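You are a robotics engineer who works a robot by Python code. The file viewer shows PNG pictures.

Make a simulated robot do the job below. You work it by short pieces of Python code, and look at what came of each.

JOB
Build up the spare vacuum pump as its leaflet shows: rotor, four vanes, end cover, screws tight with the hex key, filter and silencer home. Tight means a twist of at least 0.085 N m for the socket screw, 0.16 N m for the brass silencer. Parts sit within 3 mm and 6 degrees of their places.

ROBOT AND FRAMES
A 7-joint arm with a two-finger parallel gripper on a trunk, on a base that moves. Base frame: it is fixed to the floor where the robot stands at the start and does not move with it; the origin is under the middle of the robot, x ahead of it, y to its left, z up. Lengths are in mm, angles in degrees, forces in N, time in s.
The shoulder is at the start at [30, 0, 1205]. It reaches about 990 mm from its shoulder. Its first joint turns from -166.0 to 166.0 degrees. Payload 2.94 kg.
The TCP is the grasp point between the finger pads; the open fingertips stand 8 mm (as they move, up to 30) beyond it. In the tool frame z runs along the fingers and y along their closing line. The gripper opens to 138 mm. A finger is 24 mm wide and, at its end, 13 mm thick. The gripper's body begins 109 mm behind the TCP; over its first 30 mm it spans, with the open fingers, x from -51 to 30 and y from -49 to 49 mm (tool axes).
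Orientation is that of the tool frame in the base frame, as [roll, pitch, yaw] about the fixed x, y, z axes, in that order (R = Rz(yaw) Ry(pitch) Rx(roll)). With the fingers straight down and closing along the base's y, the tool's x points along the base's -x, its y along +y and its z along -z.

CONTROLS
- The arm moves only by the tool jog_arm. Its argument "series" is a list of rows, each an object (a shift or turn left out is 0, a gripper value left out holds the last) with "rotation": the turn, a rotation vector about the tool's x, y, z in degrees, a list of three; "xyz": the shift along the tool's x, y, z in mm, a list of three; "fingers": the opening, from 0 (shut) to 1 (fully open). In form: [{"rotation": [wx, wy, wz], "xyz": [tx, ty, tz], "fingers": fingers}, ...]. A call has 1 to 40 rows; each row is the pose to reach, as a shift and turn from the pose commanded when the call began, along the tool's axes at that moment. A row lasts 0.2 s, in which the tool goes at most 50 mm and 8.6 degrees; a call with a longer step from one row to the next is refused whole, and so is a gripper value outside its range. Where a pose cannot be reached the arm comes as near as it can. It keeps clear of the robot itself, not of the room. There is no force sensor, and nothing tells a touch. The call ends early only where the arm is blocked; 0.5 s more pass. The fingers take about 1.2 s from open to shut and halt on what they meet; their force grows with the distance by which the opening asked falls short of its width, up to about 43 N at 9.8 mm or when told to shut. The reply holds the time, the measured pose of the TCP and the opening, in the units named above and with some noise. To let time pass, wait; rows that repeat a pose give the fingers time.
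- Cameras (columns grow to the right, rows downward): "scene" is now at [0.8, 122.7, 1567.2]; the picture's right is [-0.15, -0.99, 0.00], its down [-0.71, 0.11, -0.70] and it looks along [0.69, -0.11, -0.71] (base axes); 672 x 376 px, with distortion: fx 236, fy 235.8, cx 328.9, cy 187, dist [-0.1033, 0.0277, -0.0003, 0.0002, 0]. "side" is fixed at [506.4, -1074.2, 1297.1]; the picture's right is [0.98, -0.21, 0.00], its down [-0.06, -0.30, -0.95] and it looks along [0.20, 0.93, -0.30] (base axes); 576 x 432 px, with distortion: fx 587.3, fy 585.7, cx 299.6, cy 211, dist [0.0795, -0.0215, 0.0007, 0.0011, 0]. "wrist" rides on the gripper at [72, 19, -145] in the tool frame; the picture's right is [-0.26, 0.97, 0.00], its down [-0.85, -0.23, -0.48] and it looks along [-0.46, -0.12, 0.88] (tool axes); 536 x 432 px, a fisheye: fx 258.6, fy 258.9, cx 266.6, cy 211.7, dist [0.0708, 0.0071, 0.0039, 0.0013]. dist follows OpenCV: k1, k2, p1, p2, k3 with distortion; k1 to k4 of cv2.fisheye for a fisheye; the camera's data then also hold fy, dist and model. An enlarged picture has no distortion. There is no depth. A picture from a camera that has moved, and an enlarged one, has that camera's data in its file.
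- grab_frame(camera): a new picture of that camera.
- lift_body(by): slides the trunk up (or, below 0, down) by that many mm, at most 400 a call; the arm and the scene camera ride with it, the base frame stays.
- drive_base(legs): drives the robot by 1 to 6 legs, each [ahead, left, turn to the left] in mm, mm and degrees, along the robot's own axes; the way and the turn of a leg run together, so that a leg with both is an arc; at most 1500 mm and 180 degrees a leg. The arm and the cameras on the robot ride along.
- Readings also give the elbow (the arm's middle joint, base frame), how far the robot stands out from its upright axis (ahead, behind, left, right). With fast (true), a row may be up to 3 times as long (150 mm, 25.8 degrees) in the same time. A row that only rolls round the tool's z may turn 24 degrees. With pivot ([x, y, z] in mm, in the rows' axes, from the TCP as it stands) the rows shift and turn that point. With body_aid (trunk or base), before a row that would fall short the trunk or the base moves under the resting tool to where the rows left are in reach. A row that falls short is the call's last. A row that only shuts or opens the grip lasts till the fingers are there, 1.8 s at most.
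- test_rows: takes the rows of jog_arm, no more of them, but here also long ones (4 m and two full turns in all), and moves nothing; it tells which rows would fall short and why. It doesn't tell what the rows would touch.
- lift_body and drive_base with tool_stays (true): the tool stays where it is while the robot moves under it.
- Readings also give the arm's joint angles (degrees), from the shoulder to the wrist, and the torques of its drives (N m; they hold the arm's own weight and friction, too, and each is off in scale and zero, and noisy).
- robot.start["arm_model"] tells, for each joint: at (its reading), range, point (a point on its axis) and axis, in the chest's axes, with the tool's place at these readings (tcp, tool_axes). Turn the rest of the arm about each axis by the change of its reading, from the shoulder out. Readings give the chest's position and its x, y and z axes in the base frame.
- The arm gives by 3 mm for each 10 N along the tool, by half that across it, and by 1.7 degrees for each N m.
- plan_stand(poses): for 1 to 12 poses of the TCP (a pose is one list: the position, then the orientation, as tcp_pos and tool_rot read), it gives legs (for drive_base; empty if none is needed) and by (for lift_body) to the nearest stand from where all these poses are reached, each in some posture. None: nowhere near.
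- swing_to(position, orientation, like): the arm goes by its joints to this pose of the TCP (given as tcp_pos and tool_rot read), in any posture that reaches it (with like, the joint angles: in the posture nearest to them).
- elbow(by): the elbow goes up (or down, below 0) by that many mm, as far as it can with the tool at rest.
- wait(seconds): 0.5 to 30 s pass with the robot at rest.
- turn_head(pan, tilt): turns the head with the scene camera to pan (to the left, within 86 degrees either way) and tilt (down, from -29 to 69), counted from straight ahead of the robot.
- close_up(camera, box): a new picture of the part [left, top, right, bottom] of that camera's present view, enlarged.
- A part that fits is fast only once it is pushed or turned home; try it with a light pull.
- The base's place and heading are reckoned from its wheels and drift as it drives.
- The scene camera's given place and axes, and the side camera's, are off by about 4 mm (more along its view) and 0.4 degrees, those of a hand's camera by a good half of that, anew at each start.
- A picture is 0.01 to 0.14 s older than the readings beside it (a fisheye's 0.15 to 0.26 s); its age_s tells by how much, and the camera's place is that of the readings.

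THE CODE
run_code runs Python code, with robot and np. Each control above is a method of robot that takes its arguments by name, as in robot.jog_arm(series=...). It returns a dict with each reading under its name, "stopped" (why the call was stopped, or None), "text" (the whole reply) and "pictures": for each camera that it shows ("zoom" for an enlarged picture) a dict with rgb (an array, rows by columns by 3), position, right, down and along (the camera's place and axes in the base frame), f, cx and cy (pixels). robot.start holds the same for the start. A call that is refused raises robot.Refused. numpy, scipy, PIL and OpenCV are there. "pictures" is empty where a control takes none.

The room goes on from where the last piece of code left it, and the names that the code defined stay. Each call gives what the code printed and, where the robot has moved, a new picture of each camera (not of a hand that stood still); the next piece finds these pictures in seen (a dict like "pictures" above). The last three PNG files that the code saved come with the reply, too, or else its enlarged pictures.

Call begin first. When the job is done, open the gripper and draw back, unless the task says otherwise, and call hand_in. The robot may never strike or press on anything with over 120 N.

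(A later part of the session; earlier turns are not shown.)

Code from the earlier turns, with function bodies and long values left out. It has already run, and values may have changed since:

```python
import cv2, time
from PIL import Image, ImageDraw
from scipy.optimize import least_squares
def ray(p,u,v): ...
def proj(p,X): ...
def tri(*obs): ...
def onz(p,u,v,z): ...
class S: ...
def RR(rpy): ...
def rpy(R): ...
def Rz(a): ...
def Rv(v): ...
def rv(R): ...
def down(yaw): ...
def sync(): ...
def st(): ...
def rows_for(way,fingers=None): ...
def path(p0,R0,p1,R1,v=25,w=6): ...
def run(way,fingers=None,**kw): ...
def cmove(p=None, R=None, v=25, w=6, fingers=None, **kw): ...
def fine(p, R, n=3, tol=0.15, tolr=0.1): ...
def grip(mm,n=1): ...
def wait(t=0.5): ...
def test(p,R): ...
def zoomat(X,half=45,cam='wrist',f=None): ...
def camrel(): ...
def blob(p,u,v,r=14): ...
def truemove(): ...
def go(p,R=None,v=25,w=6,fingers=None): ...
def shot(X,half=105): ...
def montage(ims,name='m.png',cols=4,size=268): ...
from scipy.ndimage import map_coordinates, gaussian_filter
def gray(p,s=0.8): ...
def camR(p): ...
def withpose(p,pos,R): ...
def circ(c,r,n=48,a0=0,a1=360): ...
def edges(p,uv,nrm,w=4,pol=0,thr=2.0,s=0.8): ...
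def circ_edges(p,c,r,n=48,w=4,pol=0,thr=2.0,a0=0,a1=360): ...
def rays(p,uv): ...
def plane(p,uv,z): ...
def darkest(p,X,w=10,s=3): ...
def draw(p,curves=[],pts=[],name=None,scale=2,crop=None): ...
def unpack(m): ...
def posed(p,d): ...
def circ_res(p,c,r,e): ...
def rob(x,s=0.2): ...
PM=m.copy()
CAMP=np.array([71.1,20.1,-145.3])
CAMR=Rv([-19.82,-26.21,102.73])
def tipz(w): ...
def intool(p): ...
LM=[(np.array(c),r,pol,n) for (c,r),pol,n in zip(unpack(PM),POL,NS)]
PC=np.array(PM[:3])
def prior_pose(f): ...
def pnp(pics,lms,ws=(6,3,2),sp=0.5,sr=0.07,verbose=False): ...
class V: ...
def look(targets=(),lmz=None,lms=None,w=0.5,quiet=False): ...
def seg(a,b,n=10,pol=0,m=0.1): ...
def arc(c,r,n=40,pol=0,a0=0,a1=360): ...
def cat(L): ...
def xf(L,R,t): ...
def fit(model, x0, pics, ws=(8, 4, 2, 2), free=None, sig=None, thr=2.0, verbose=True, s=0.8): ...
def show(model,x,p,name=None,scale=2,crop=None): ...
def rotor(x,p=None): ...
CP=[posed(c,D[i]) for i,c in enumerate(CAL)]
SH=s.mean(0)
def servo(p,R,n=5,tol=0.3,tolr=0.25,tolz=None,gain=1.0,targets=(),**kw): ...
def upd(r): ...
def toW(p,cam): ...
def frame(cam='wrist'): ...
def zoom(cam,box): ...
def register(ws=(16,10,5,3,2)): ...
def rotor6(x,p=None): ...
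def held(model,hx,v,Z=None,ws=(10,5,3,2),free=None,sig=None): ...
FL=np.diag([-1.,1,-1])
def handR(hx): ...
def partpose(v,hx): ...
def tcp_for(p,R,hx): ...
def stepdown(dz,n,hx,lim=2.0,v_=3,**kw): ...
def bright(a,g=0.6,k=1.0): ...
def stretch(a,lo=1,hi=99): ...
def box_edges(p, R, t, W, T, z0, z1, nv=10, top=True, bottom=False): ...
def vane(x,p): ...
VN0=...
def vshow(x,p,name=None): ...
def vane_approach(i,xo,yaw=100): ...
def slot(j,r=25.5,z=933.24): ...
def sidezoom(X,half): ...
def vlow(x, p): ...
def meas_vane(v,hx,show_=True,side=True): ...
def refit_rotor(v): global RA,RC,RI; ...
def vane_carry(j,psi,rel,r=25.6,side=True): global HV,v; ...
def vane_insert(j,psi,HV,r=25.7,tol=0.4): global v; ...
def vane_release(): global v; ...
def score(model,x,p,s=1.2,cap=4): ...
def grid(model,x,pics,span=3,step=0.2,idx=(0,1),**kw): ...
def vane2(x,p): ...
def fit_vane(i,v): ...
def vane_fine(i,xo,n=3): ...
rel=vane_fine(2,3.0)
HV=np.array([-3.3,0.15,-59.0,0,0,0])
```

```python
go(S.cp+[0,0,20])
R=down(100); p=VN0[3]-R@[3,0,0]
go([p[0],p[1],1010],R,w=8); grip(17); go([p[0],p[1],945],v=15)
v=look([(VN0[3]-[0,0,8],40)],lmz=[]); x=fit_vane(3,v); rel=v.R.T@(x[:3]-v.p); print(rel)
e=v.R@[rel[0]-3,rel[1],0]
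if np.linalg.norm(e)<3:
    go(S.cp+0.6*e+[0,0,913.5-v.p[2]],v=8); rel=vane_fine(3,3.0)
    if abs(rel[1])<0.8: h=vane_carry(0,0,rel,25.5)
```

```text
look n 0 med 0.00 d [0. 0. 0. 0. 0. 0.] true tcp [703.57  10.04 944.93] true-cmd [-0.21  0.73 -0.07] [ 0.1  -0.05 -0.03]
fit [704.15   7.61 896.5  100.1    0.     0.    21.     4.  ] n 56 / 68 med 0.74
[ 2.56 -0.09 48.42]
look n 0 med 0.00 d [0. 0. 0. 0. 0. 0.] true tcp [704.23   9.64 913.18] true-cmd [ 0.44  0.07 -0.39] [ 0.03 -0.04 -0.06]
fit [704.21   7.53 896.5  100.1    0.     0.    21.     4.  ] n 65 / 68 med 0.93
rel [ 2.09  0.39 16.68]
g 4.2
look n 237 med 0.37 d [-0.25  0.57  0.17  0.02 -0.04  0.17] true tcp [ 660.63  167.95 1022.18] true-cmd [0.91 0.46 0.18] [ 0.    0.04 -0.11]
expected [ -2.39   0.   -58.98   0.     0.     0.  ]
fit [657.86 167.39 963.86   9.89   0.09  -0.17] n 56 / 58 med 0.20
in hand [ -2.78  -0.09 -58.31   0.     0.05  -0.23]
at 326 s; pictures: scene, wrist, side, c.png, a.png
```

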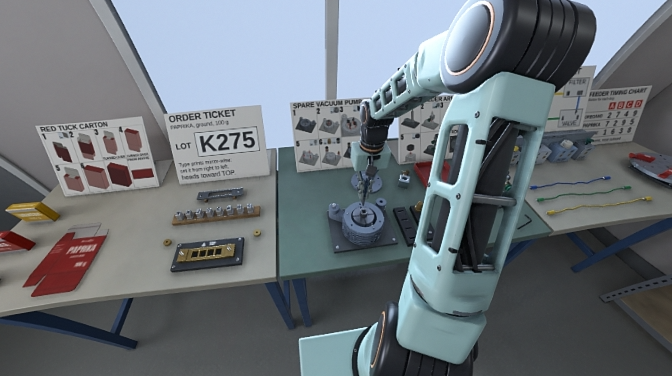

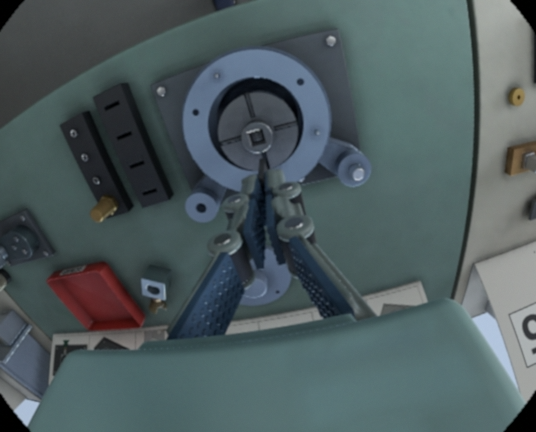

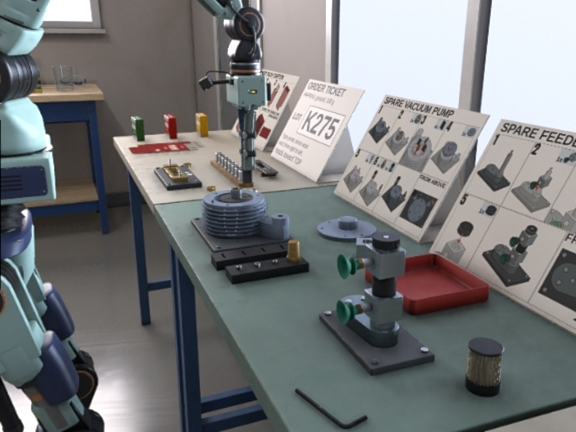

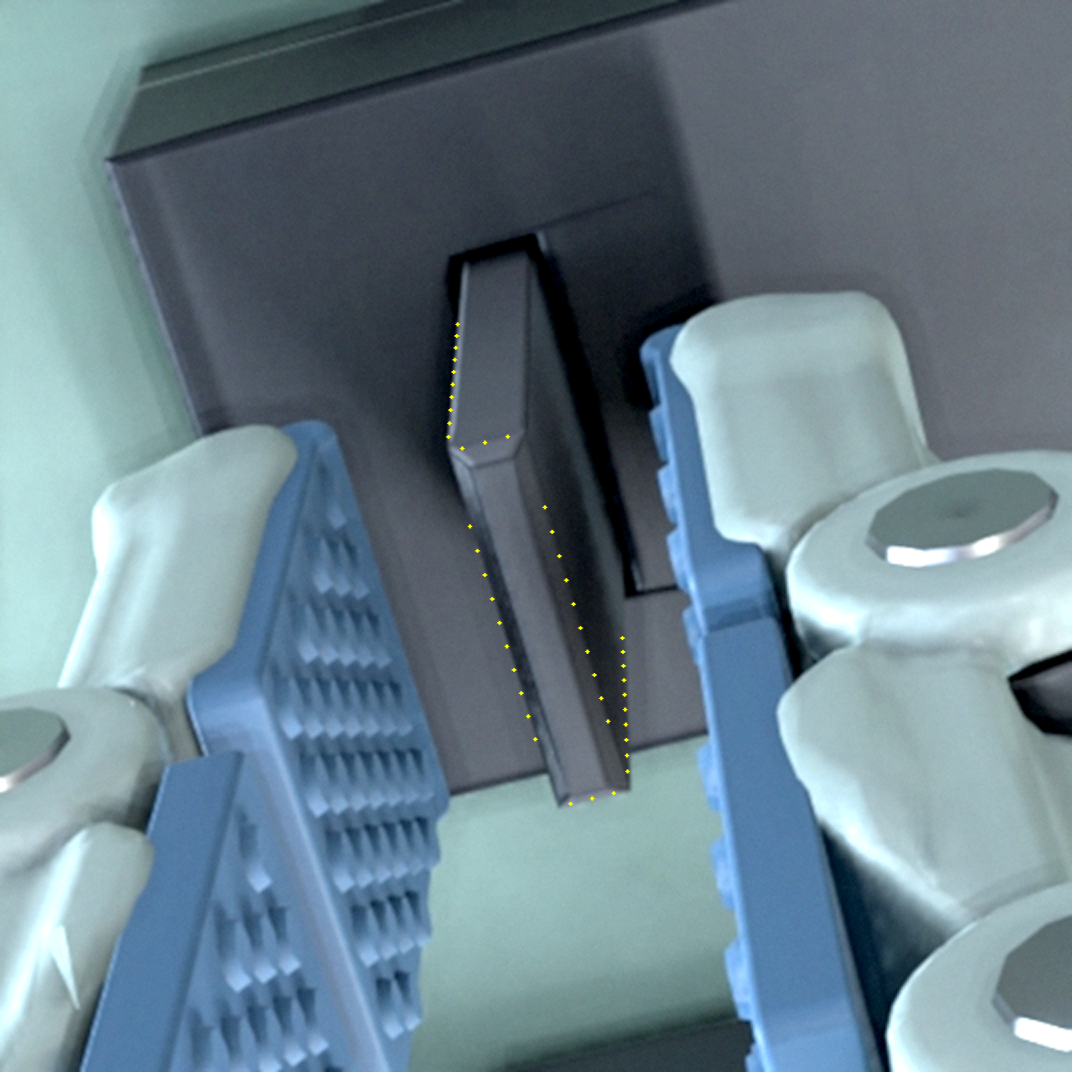

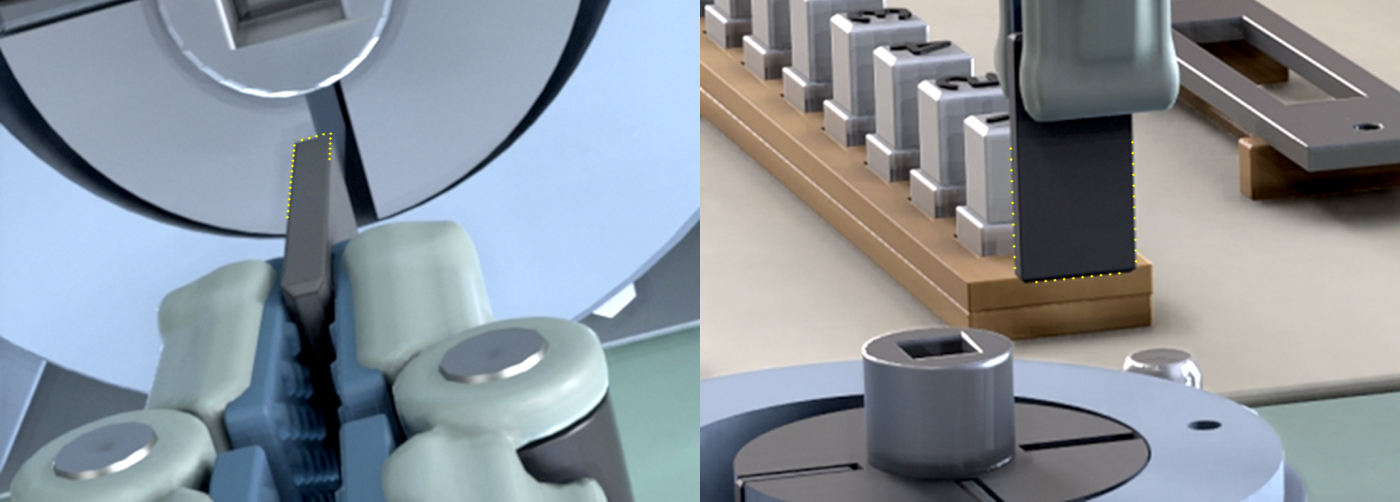

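```python
HV=np.array([-2.78,-0.05,-58.3,0,0,0])
if vane_insert(0,0,HV,25.6): vane_release()
else: Image.fromarray(sidezoom(slot(0),30)['rgb']).save('b.png')
```

```text
servo 0 e [ 0.12  0.08 -0.72] er [-0.08  0.01  0.12] n 232 med 0.43 cmd-tgt [-0.91 -0.46 -0.18]
target [657.76 167.14 933.24]
part [657.29 167.18 934.71] lag -0.51 dev [0.43 0.41] tq [-20.99  -8.73   0.05   0.15]
part [657.32 167.21 932.09] lag -0.63 dev [0.47 0.44] tq [-21.35  -8.45   0.05   0.17]
part [657.44 167.5  929.19] lag -1.03 dev [0.58 0.89] tq [-20.67  -8.     0.45   0.04]
part [657.29 167.48 926.29] lag -0.92 dev [0.24 0.74] tq [-20.32  -6.45   0.37   0.72]
part [657.33 167.48 918.69] lag -1.52 dev [0.45 0.74] tq [-20.79  -7.7    0.26   0.24]
part [657.34 167.46 911.2 ] lag -2.01 dev [0.47 0.73] tq [-21.51  -7.74   0.22   0.16]
look n 210 med 0.53 d [-0.04  0.32  0.31 -0.01 -0.06 -0.05] true tcp [660.25 167.97 964.63] true-cmd [ 0.68  0.75 -0.09] [ 0.05  0.   -0.12]
[657.52 167.5  906.33] [ -0.1  -21.49   1.61  -8.08   0.17   0.08  -0.15]
look n 230 med 0.39 d [-0.17  0.67  0.33  0.08  0.07  0.  ] true tcp [ 660.93  167.31 1013.95] true-cmd [ 1.35  0.09 -0.77] [ 0.14 -0.   -0.1 ]
fit [632.61 162.72 933.24   9.99  36.29   4.54  20.19  13.13  12.58] n 175 / 176 med 0.51
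at 340 s; pictures: scene, wrist, side, a.png, b.png
```

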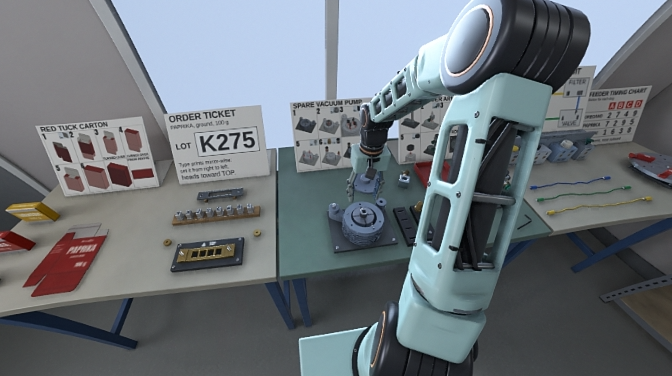

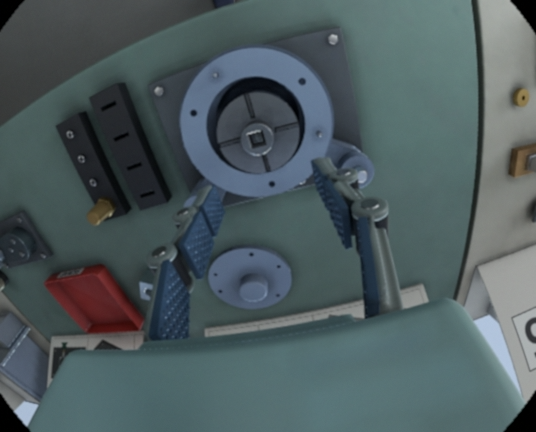

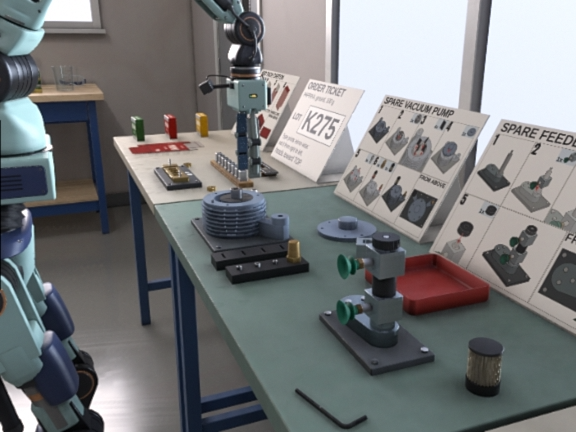

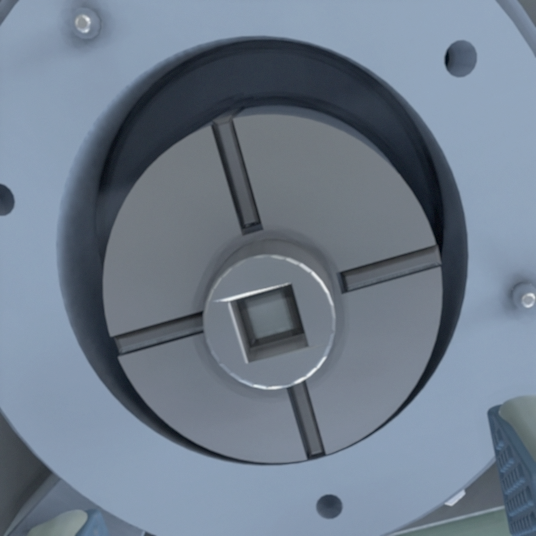

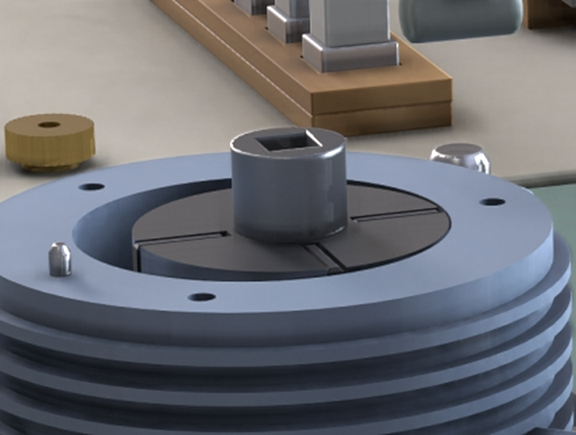

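```python
grip(138)
def brightest(p,X,w=10,s=2):
    u,v=np.round(proj(p,X)[0]).astype(int); g=gray(p,s)
    a=g[v-w:v+w+1,u-w:u+w+1]; th=(a.max()+np.median(a))/2; mm=np.clip(a-th,0,None); yy,xx=np.mgrid[:a.shape[0],:a.shape[1]]
    return u-w+(mm*xx).sum()/mm.sum(),v-w+(mm*yy).sum()/mm.sum()
DW=[]
for uv in [(82,22),(529,300)]:
    X=plane(v.Z[0],uv,942)[0]
    for it in range(2): X,res=tri(*[(c,*brightest(c,X,7,1.5)) for c in CP])
    print(X,res, np.linalg.norm(X[:2]-PC[:2]),np.degrees(np.arctan2(*(X-PC)[1::-1]))); DW.append(X)
HOLES=[np.array([PM[5+2*i],PM[6+2*i],PM[2]]) for i in range(3)]
for X in HOLES: print(X,np.linalg.norm(X[:2]-PC[:2]),np.degrees(np.arctan2(*(X-PC)[1::-1])))
CV=[]
for p,yaw in [([800,150,1010],10),([790,120,1000],-50),([790,180,1000],70)]:
    go(np.array(p)+[0,0,20],down(yaw),w=8); go(p); CV.append(look([([845,125,865],75)]))
montage([v.Z[0]['rgb'] for v in CV],'a.png',cols=3,size=536)
```

```text
[578.11 134.25 940.14] [0.18 0.16 0.39 0.69 0.42 0.12 0.31 0.59 0.36 0.09 0.52 0.23 0.69 0.12] 54.94879494901817 -150.55938621425005
[635.69 216.27 941.02] [0.56 0.38 0.28 0.27 0.35 0.22 0.25 0.63 0.38 0.16 0.17 0.45 0.38 0.35] 55.85847506980637 79.97331517343586
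[606.98 109.25 933.52] 55.37030347146405 -110.05613658175695
[590.39 203.73 933.52] 55.40265431763387 129.95299509342152
[680.51 170.85 933.52] 55.38591774502793 9.970804050943242
look n 98 med 0.41 d [ 0.41 -0.12 -0.19  0.03 -0.03  0.05] true tcp [ 800.92  149.88 1011.52] true-cmd [ 0.92 -0.12  1.52] [ 0.11 -0.07 -0.09]
look n 250 med 0.49 d [ 0.29 -0.28  0.35  0.03 -0.01  0.11] true tcp [ 790.61  121.25 1000.34] true-cmd [0.61 1.25 0.34] [ 0.11 -0.17  0.28]
look n 202 med 0.30 d [ 0.55 -0.32 -0.16  0.01 -0.17  0.05] true tcp [ 790.29  179.93 1000.9 ] true-cmd [ 0.29 -0.07  0.9 ] [-0.16 -0.18  0.01]
at 352 s; pictures: scene, wrist, side, a.png
```

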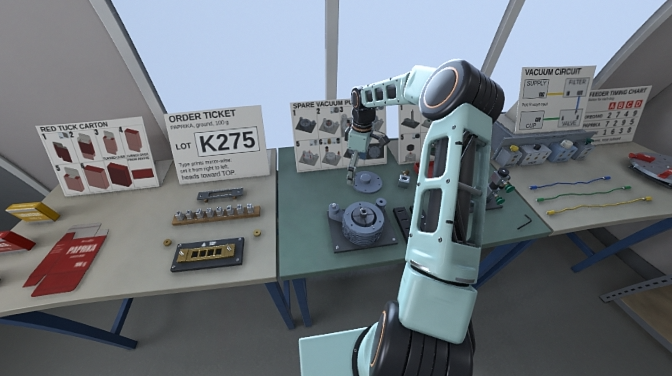

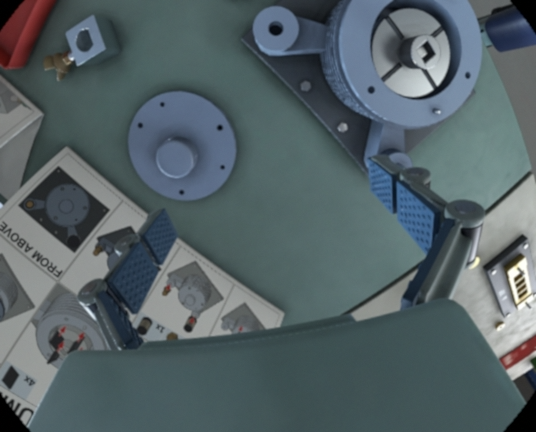

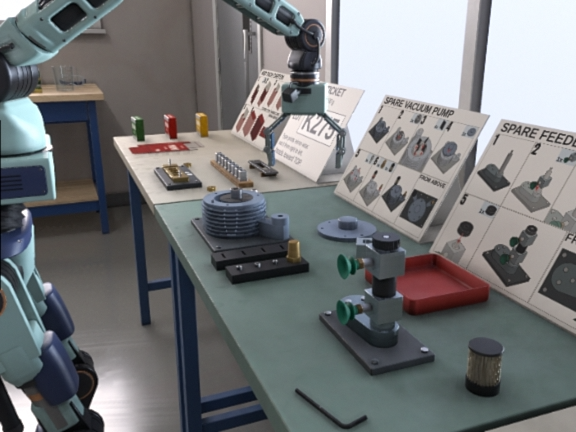

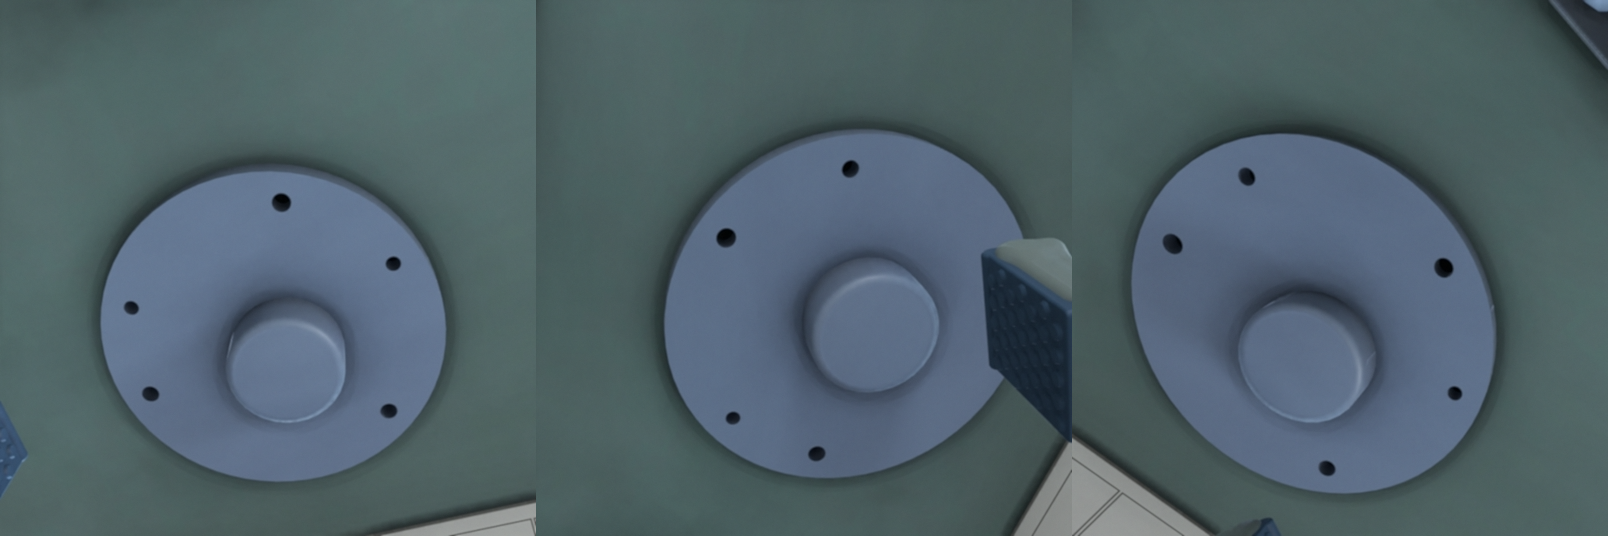

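```python
A,B,C=[q.Z[0] for q in CV]
t=lambda a,b,c: tri((A,*a),(B,b[0]-536,b[1]),(C,c[0]-1072,c[1]))
hs=[t((281,202),(726,237),(1444,267)),t((393,263),(850,168),(1455,393)),t((150,394),(817,453),(1172,243)),t((131,308),(733,418),(1246,176)),tri((A,388,411),(C,1327-1072,468))]
c=np.mean([hs[0][0],hs[2][0],hs[4][0]],0); print(c)
for X,r in hs: print(X,r,np.linalg.norm(X[:2]-c[:2]),np.degrees(np.arctan2(*(X-c)[1::-1]))%360)
bt=t((286,370),(872,333),(1302,364)); print('boss',bt,np.linalg.norm(bt[0][:2]-c[:2]),np.degrees(np.arctan2(*(bt[0]-c)[1::-1]))%360)
```

```text
[874.37 120.52 857.98]
[819.86 130.34 857.58] [0.06 0.23 0.24] 55.39574749664163 169.78358495909032
[846.62 168.8  858.13] [0.08 0.17 0.1 ] 55.68405368019625 119.89238248005854
[894.23  68.18 856.58] [0.12 0.15 0.25] 55.9811729921244 290.77368522244876
[855.65  68.56 857.98] [0.18 0.23 0.21] 55.23139257985256 250.18643586584346
[909.04 163.04 859.79] [0.13 0.13] 54.855360292445994 50.81081317230715
boss (array([877.44, 126.09, 877.24]), array([0.25, 0.15, 0.21])) 6.35736517305208 61.14282877010272
at 352 s; pictures: none, as the robot has not moved
```

```python
def pol2(r,a,z=0): return np.array([r*np.cos(np.radians(a)),r*np.sin(np.radians(a)),z])
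def cover(x,p=None):
    R=Rv([x[4],x[5],0])@Rz(x[3]); t=np.array(x[:3]); ro,rb,rh,rd=x[6:10] if len(x)>6 else CVD
    L=[arc([0,0,0],ro,72,0)]+[arc(pol2(rb,a),rh,16,1) for a in (0,120,240)]+[arc(pol2(rb,a),rd,14,1) for a in (70,200)]
    return xf(L,R,t)
x0=[874.4,120.5,858,50.3,0,0,66.5,55.4,3.2,2.7]
CO=fit(cover,x0,[A,B,C],ws=(5,3,2),free=[0,1,2,3,6,7,8,9],thr=1.5); CVD=CO[6:10]
bo=fit(lambda x,p:[arc(x[:3],x[3],60,0)],[*(CO[:3]+pol2(6.5,CO[3],18)),20],[A,B,C],ws=(5,3,2),thr=1)
print(np.linalg.norm(bo[:2]-CO[:2]),np.degrees(np.arctan2(*(bo[:2]-CO[:2])[::-1])))
montage([show(lambda x,p:cover(x)+[arc(bo[:3],bo[3],40)],CO,p) for p in (A,B,C)],'a.png',3,536)
Image.fromarray(sidezoom(CO[:3],40)['rgb']).save('b.png')
```

```text
fit [874.39 120.71 858.1   50.     0.     0.    66.52  55.4    3.29   2.7 ] n 419 / 444 med 0.52
fit [878.59 126.37 876.15  21.47] n 124 / 180 med 0.88
7.049417525542256 53.404949083140735
at 352 s; pictures: a.png, b.png
```

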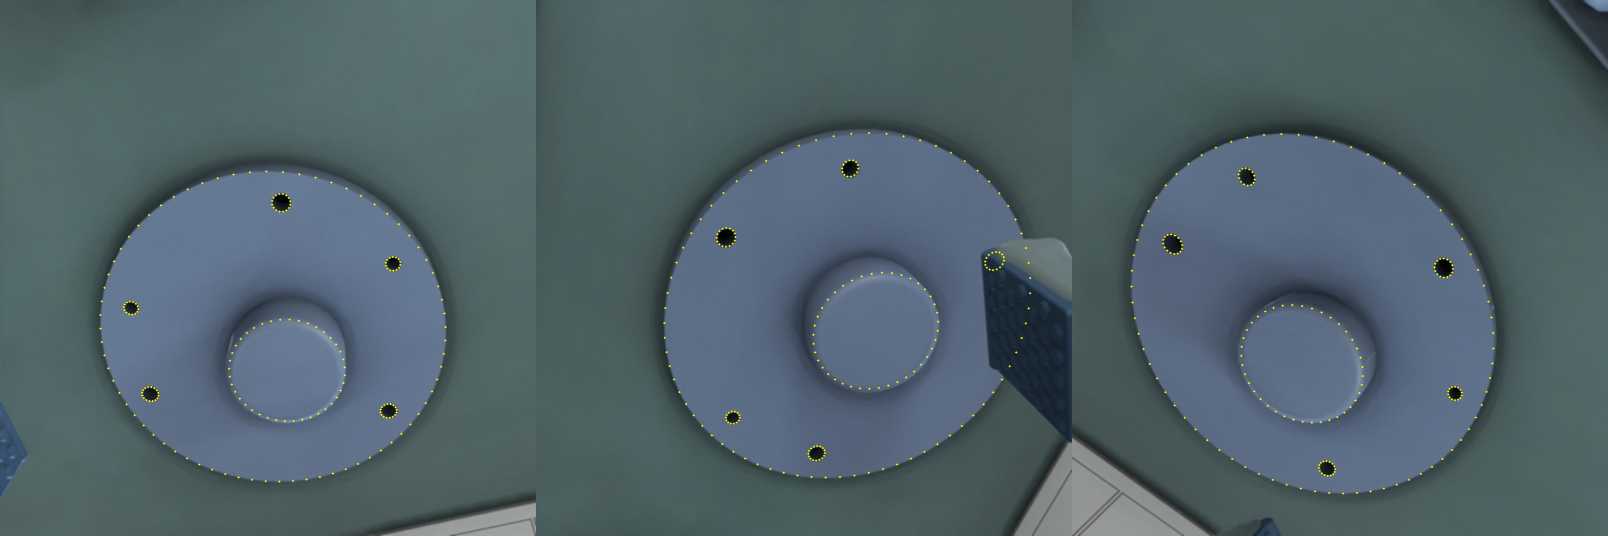

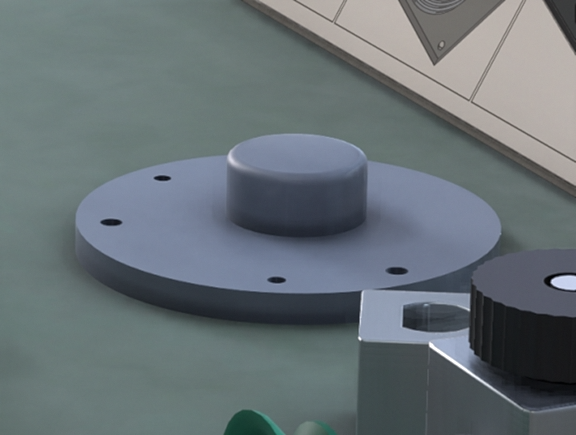

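```python
CO=CO[:6]; BO=CO[:3]+pol2(6.6,CO[3])
grip(66); go([BO[0]-10,BO[1],990],down(50),w=8); go([BO[0],BO[1],925],v=15)
def see_cover(x0,free=[0,1,2,3]):
    v=look([(x0[:3],105)],lmz=[]); x=fit(cover,x0,v.Z,ws=(8,4,2),free=free,thr=1.5); b=x[:3]+pol2(6.6,x[3]); print('boss rel',b-v.p); return v,x,b-v.p
v,x,rel=see_cover(CO); st()
if np.linalg.norm(rel[:2])<4:
    go(S.cp+[rel[0]*.7,rel[1]*.7,rel[2]+33],v=8); v,x,rel=see_cover(x)
    if np.linalg.norm(rel[:2])>1.0: go(S.cp+[rel[0]*.8,rel[1]*.8,0]); v,x,rel=see_cover(x)
    if np.linalg.norm(rel[:2])<2 and -36<rel[2]<-31:
        grip(47); grip(0); v,x,rel=see_cover(x); st()
show(cover,x,v.Z[0],'a.png');
```

```text
look n 0 med 0.00 d [0. 0. 0. 0. 0. 0.] true tcp [878.56 124.46 926.01] true-cmd [-0.07 -1.31  1.01] [ 0.15  0.24 -0.05]
fit [872.54 120.74 859.5   49.94   0.     0.  ] n 130 / 148 med 0.23
boss rel [ -1.77   1.34 -66.51]
p [877.89 125.09 926.  ] tilt/yaw [ 0.24  0.22 49.83] g 66.2 q [ 22.5  70.6  27.3  45.2 -27.4  69.1 -42.1] | p-cmd [-0.74 -0.68  1.  ] rot-cmd [ 0.12  0.29 -0.17] stopped None
look n 0 med 0.00 d [0. 0. 0. 0. 0. 0.] true tcp [877.15 126.56 890.53] true-cmd [-0.24 -0.14 -0.96] [ 0.21  0.28 -0.12]
fit [873.01 121.52 857.95  49.86   0.     0.  ] n 124 / 148 med 0.24
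boss rel [  0.11   0.   -32.58]
look n 0 med 0.00 d [0. 0. 0. 0. 0. 0.] true tcp [877.12 126.63 890.56] true-cmd [-0.28 -0.07 -0.93] [ 0.19  0.27 -0.11]
fit [872.87 121.58 857.92  49.88   0.     0.  ] n 136 / 148 med 0.26
boss rel [  0.01  -0.01 -32.65]
p [876.8  127.89 890.8 ] tilt/yaw [ 0.24  0.22 49.83] g 43.9 q [ 22.2  73.1  26.5  45.7 -27.7  66.  -41.8] | p-cmd [-0.6   1.18 -0.69] rot-cmd [ 0.12  0.29 -0.17] stopped None
at 360 s; pictures: scene, wrist, side, a.png
```

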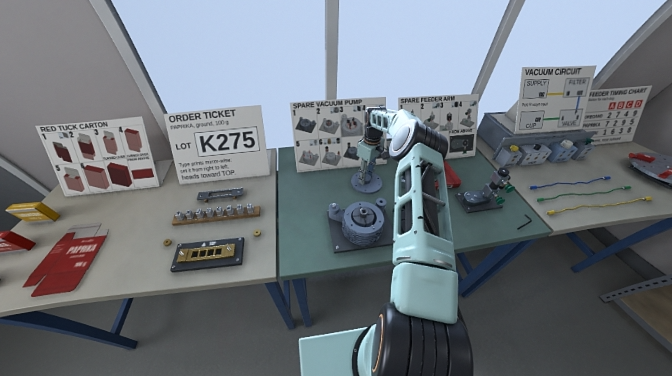

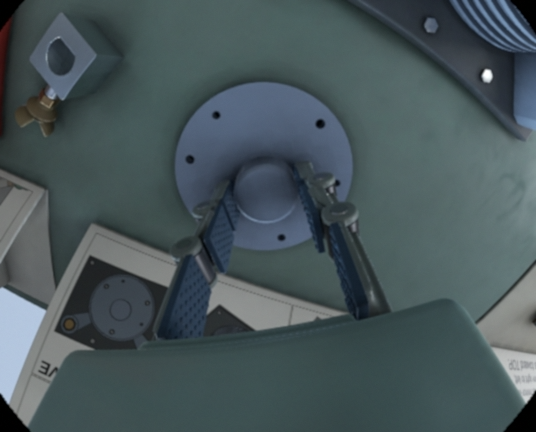

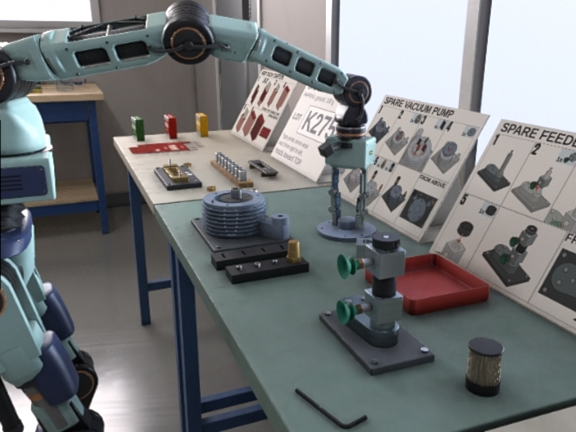

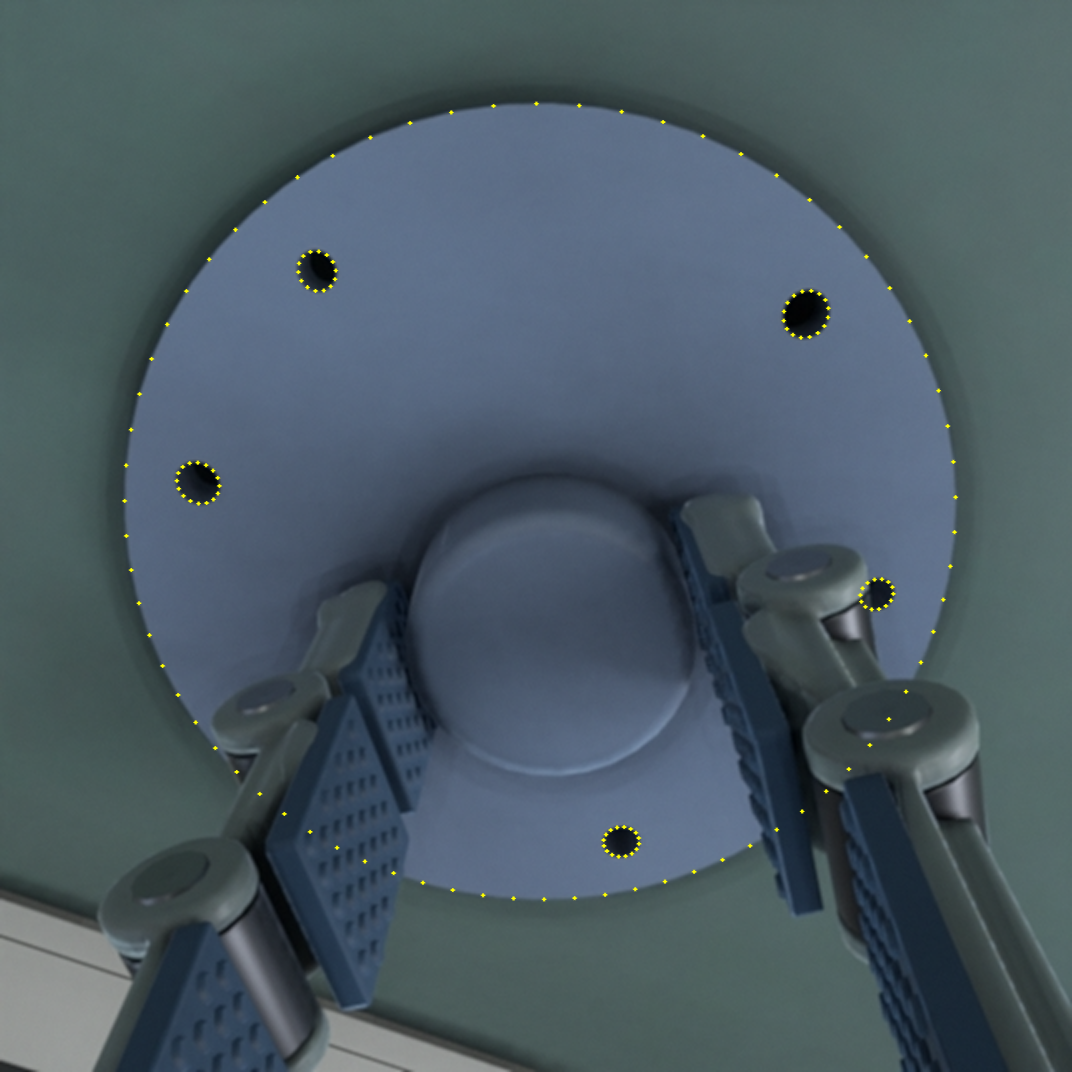

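```python
def hexm(x,p=None,pol=-1):
    L=[]
    for j in range(6): L.append(seg(pol2(x[4],x[3]+60*j)+x[:3],pol2(x[4],x[3]+60*j+60)+x[:3],4,pol,0.2))
    return L
c=CP[0]; BOLTS=[]
for uv,others in [((858/2,118/2),None),((116/2,349/2),None)]:
    X=plane(c,uv,864)[0]
    ok=[p for p in CP if (proj(p,X)[0]>20).all() and (proj(p,X)[0]<516).all()]
    for it in range(2): X,res=tri(*[(p,*brightest(p,X,16,2)) for p in ok])
    print(X,res)
    best=max(((sum(score(hexm,np.array([*X,a,r]),p,s=.8,cap=20) for p in ok),a,r) for a in range(0,60,4) for r in (5,5.5,6,6.5)))
    x=fit(hexm,[*X,best[1],best[2]],ok,ws=(3,2,2)); BOLTS.append(x)
    montage([show(hexm,x,p,scale=4,crop=(*(proj(p,X)[0]-20),*(proj(p,X)[0]+20))) for p in ok],'h%d.png'%len(BOLTS),cols=7,size=150)
```

```text
[546.71 249.93 863.41] [1.28 1.47 1.17 1.16 1.56 1.52 1.65 1.2  1.   0.67 1.15 9.81]
fit [547.22 248.81 863.54  10.31   5.58] n 268 / 288 med 0.38
[580.58  50.32 860.42] [0.41 0.87 0.51 0.49 0.35 0.47 0.71 0.97 0.39 1.09 0.51 0.15]
fit [581.76  52.29 863.3   68.76   5.66] n 288 / 288 med 0.48
at 360 s; pictures: h1.png, h2.png
```

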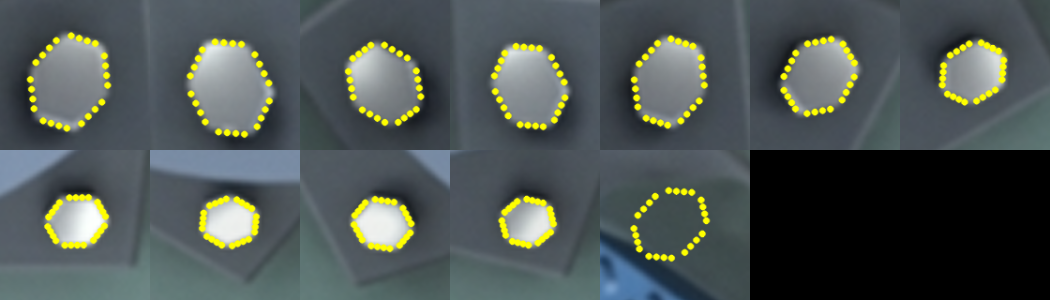

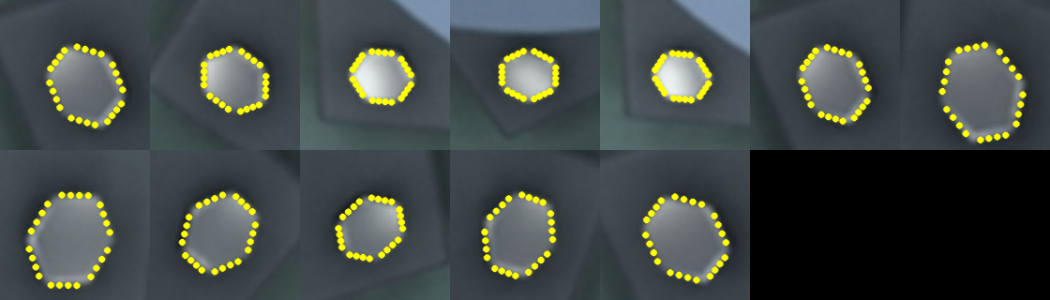

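```python
LMC=LM   # circles
def mk(LMC): return [arc(c,r,n,pol) for c,r,pol,n in LMC]
def pnp(pics,lms,ws=(6,3,2),sp=0.5,sr=0.07,mask=None):
    d=np.zeros(6); P,Q,pol=cat(lms); mask=mask or pnp.mask
    for w in ws:
        OB=[]
        for p in pics:
            q=posed(p,d); k=max(1,p['f']/600)
            front=(P-q['position'])@q['along']>30
            if mask is not None: front&=mask(q,P)
            uv=proj(q,P); front&=(uv>4).all(1)&(uv[:,0]<p['rgb'].shape[1]-5)&(uv[:,1]<p['rgb'].shape[0]-5)
            if front.sum()<3: continue
            Pf,Qf,pf=P[front],Q[front],pol[front]; uv=uv[front]
            tg=proj(q,Qf)-uv; nr=np.stack([-tg[:,1],tg[:,0]],1); nr/=np.linalg.norm(nr,axis=1)[:,None]+1e-12
            e=np.zeros_like(uv); ok=np.zeros(len(uv),bool)
            for kk in (-1,0,1):
                i=pf==kk
                if i.any(): e[i],ok[i]=edges(p,uv[i],nr[i],int(round(w*k)),kk,2.5)
            if ok.sum()>2: OB.append((p,Pf[ok],e[ok],nr[ok],k))
        if sum(len(o[1]) for o in OB)<10: return np.zeros(6),0,9
        def res(d):
            out=[d[:3]/sp,d[3:]/sr]
            for p,Pf,e,nr,k in OB: out.append(rob(((proj(posed(p,d),Pf)-e)*nr).sum(1)/k,0.25 if w<4 else 0.8))
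            return np.concatenate(out)
        sol=least_squares(res,d,x_scale=[1,1,1,.2,.2,.2],max_nfev=30); d=sol.x
    pnp.OB=OB
    return d,len(sol.fun)-6,np.median(np.abs(sol.fun[6:]))
pnp.mask=None
LM=mk(LMC)+hexm(BOLTS[0])+hexm(BOLTS[1])
LMZ=[(PC+np.array([15,-12,0]),110),(BOLTS[0][:3],45),(BOLTS[1][:3],45)]
def disk_mask(q,P):  # hidden by the cover in the hand?
    Rt=camR(q)@CAMR.T; pt=q['position']-Rt@CAMP; c=pt+Rt@FL@HC[:3]; o=q['position']; ok=np.ones(len(P),bool)
    for dz in (0,-10):
        t=(c[2]+dz-o[2])/(P[:,2]-o[2]); X=o+(P-o)*t[:,None]; ok&=np.hypot(X[:,0]-c[0],X[:,1]-c[1])>68.5
    return ok
go(S.cp+[0,0,15],v=6); go(S.cp+[-30,0,130],v=20)
go([SH[0],SH[1],1030],down(9.96),v=20)
HC=np.array([-6.6,0,-32.6,0,0,0]); pnp.mask=disk_mask
v=look([(S.p+[-6,0,-32],105)])
HC=held(cover,HC,v,ws=(6,3,2)); show(cover,HC,held.pics[0],'a.png'); print(partpose(v,HC)[0],rv(partpose(v,HC)[1]),S.tq)
```

```text
look n 108 med 0.75 d [ 0.1   0.9  -0.33 -0.04  0.08  0.06] true tcp [ 632.3   161.68 1028.34] true-cmd [-0.1  -0.82 -1.66] [0.   0.4  0.05]
fit [ -6.56  -0.18 -32.61  -0.07  -0.34   0.04] n 131 / 148 med 0.32
[625.65 160.37 995.77] [-0.31  0.41  9.95] [ -0.1  -20.69   1.4  -10.69   0.04   0.2   -0.15]
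at 366 s; pictures: scene, wrist, side, a.png
```

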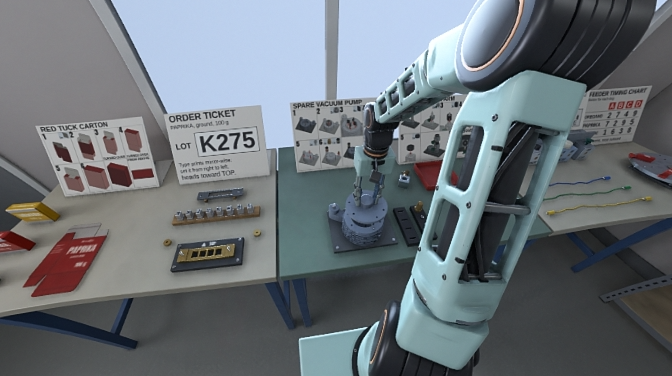

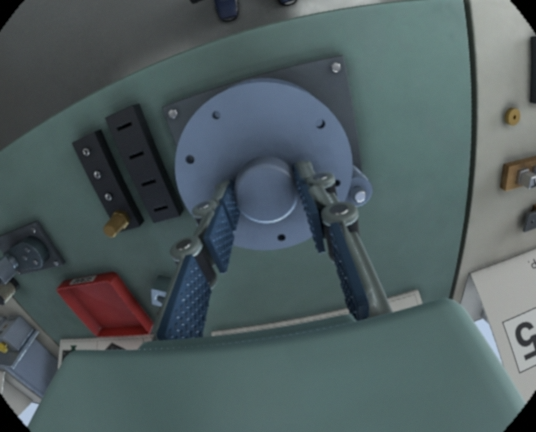

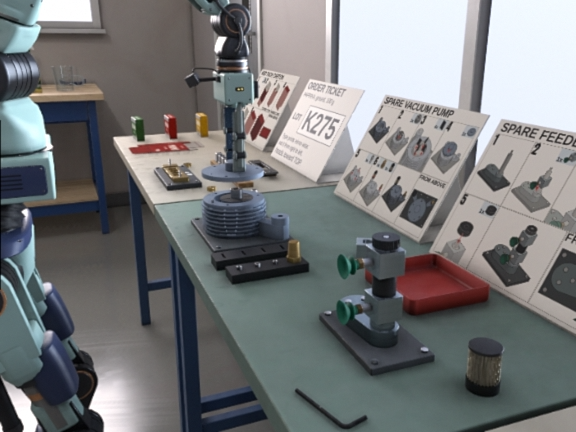

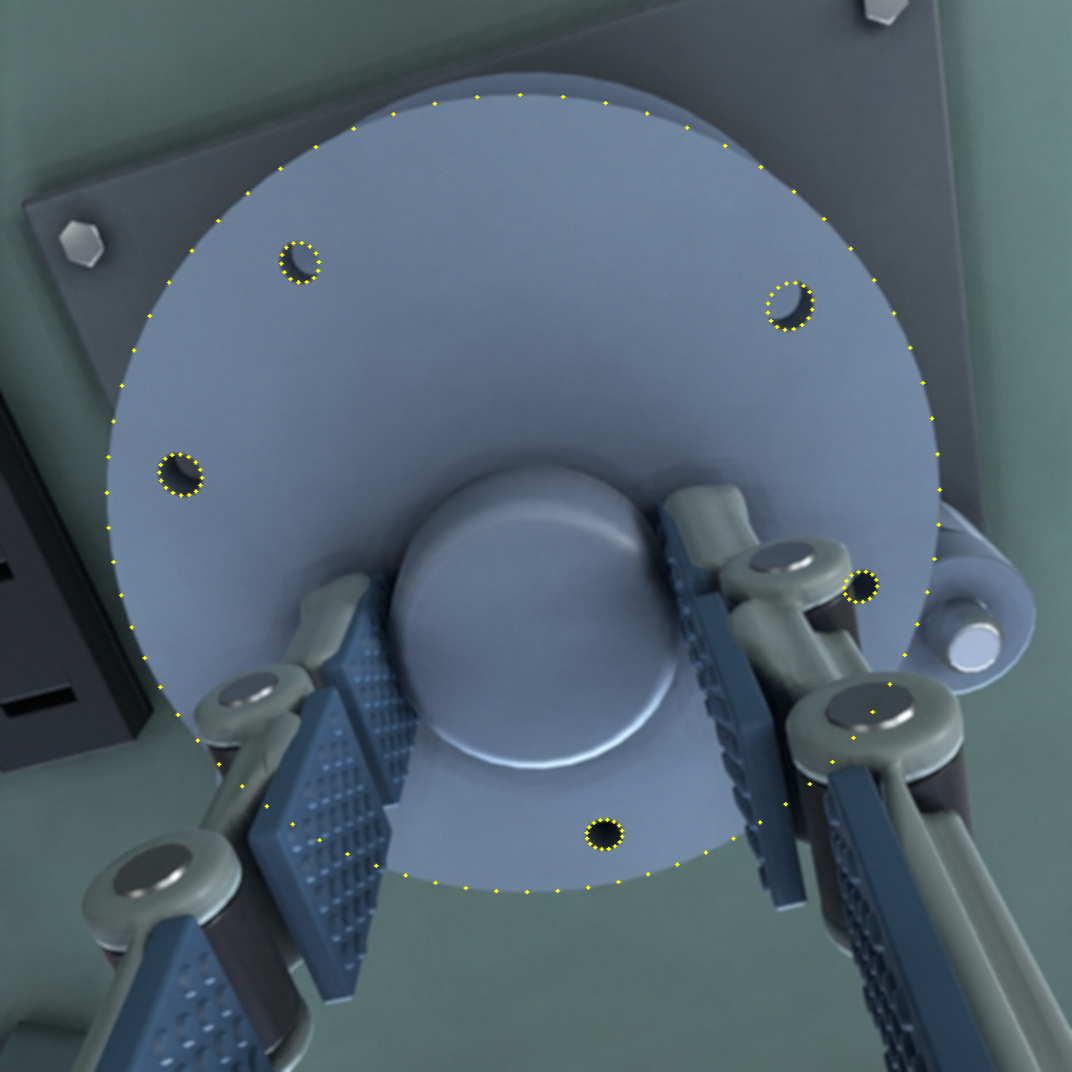

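```python
p,R=tcp_for([PC[0],PC[1],967],Rz(9.96),HC)
go(p+[0,0.4,0],R,v=8); v=servo(p,R,n=3,tol=0.5,tolz=1.5,tolr=0.4,gain=0.7)
v=stepdown(4.5,3,HC,lim=2.3)
v=look([(S.p+[-6,0,-32],105)]); HC2=held(cover,HC,v,ws=(4,2))
zs=sidezoom([626,161,945],36); t,Rc=partpose(v,HC2); print(t,rv(Rc))
draw(zs,[circ(t,66.5),circ(t-[0,0,9.7],66.5),circ(PC,66.5)],name='b.png');
```

```text
servo 0 e [-0.32 -0.76 -0.03] er [-0.19 -0.25 -0.08] n 106 med 0.69 cmd-tgt [0.  0.4 0. ]
 servo 1 e [0.25 0.36 0.22] er [ 0.24  0.25 -0.09] n 102 med 0.67 cmd-tgt [-0.23 -0.13 -0.02]
part [626.02 161.71 961.97] [-0.35 -0.25 10.02] lag -0.26 xy dev [0.12 0.78] n 103 tq [-21.64  -9.62   0.12  -0.16]
part [626.14 161.31 957.73] [-0.25 -0.22 10.03] lag -0.01 xy dev [0.26 0.32] n 94 tq [-21.61  -9.45   0.14  -0.13]
part [625.51 161.5  952.78] [-0.33 -0.24 10.02] lag -0.46 xy dev [-0.38  0.56] n 87 tq [-21.45  -9.17   0.39  -0.17]
look n 87 med 0.75 d [-0.36  0.65 -0.73 -0.06 -0.04  0.08] true tcp [631.8 162.8 985.4] true-cmd [-0.37  0.55 -0.69] [-0.18 -0.09  0.12]
fit [ -6.6   -0.2  -32.62  -0.01  -0.29  -0.05] n 136 / 148 med 0.37
[625.48 161.46 952.76] [-0.28 -0.33 10.08]
at 374 s; pictures: scene, wrist, side, b.png
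```

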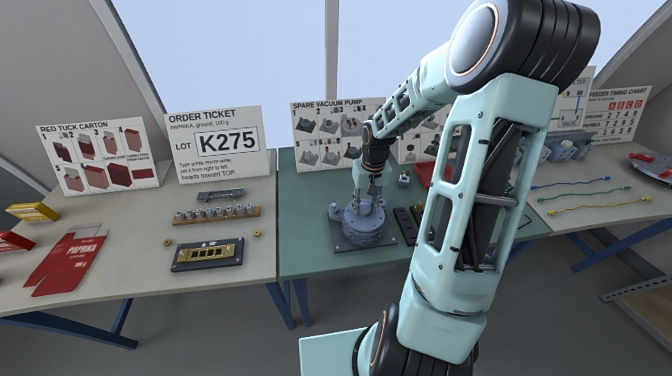

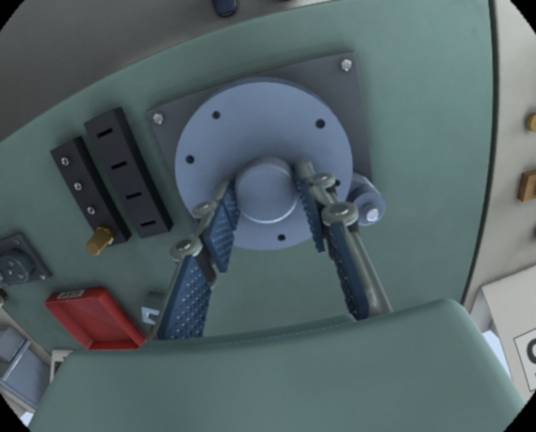

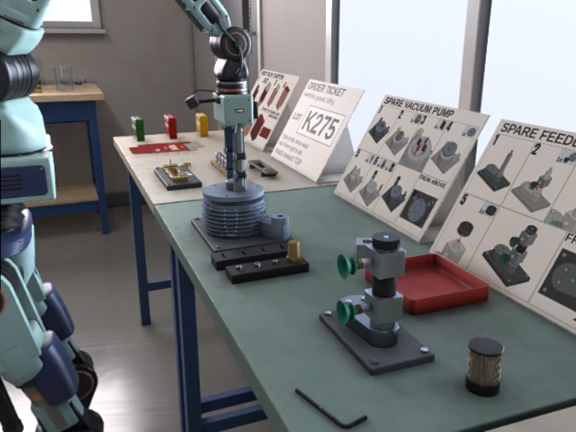

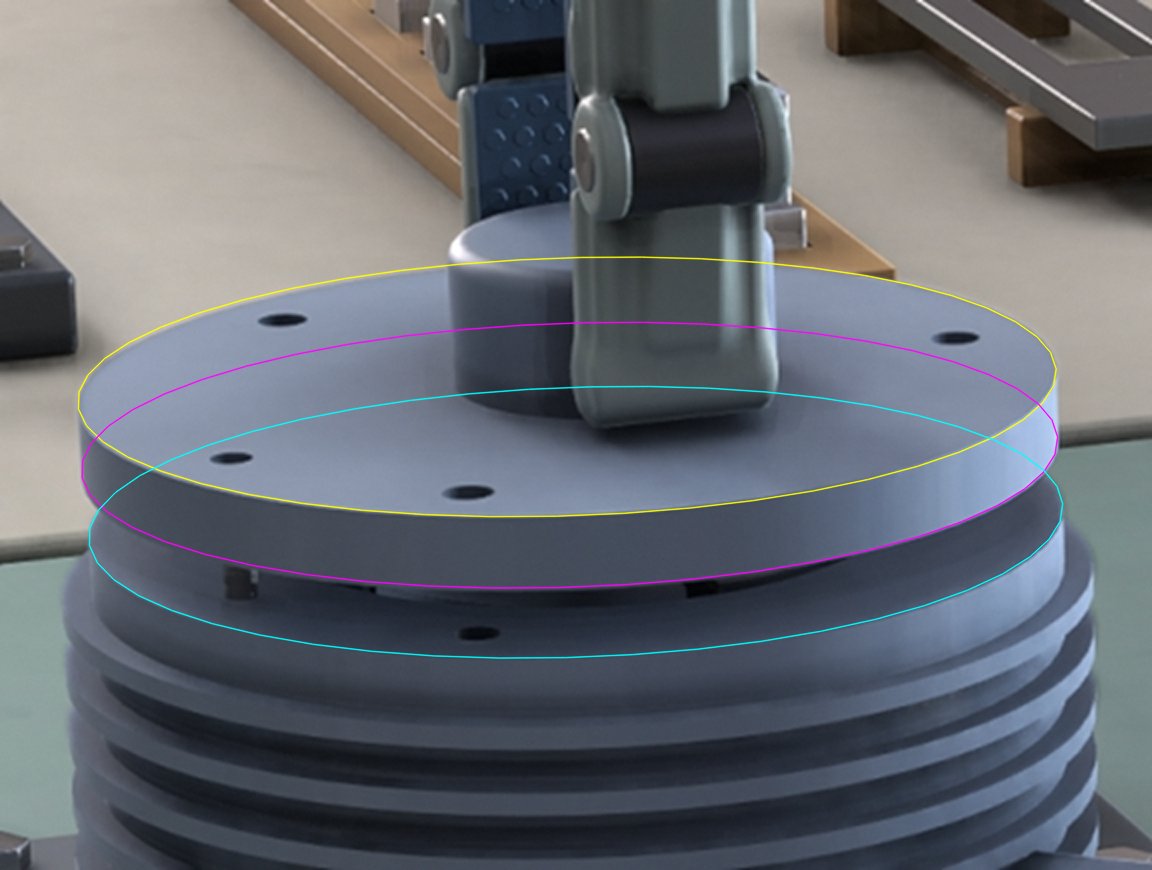

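```python
cmove(S.cp+[0.2,-0.1,0],Rv([0.2,0.25,0])@S.cR)
v=stepdown(2,8,HC,lim=3.0)
v=look([(S.p+[-6,0,-32],105)]); HC2=held(cover,HC,v,ws=(4,2))
zs=sidezoom([626,161,945],36); t,Rc=partpose(v,HC2); print(t,rv(Rc))
Image.fromarray(cv2.resize(zs['rgb'],None,fx=2,fy=2)).save('b.png');
```

```text
part [625.56 161.61 950.07] [ 0.24  0.13 10.03] lag -0.16 xy dev [-0.29  0.46] n 85 tq [-22.13  -9.37   0.14  -0.14]
part [625.87 161.57 947.97] [ 0.25  0.18 10.03] lag -0.26 xy dev [0.05 0.42] n 82 tq [-22.11  -9.31   0.15  -0.14]
part [626.04 161.35 946.65] [ 0.35  0.17 10.05] lag 0.41 xy dev [0.21 0.14] n 80 tq [-22.05  -9.36   0.14  -0.14]
part [626.22 161.62 945.18] [ 0.22  0.21 10.05] lag 0.94 xy dev [0.41 0.49] n 78 tq [-22.01  -9.31   0.15  -0.13]
part [626.25 161.37 943.56] [ 0.03  0.09 10.05] lag 1.33 xy dev [0.37 0.34] n 82 tq [-19.73  -8.5    0.14  -0.11]
part [626.28 161.41 943.51] [ 0.04  0.08 10.04] lag 3.29 xy dev [0.39 0.37] n 81 tq [-17.57  -7.07  -0.12  -0.12]
look n 82 med 0.81 d [-1.05 -0.28  0.72  0.03 -0.01 -0.01] true tcp [632.77 162.46 976.1 ] true-cmd [0.4  0.31 2.01] [-0.02  0.    0.13]
fit [ -6.63  -0.22 -32.61  -0.01  -0.38  -0.  ] n 138 / 148 med 0.34
[626.24 161.3  943.49] [ 0.01  0.02 10.08]
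at 381 s; pictures: scene, wrist, side, b.png
```

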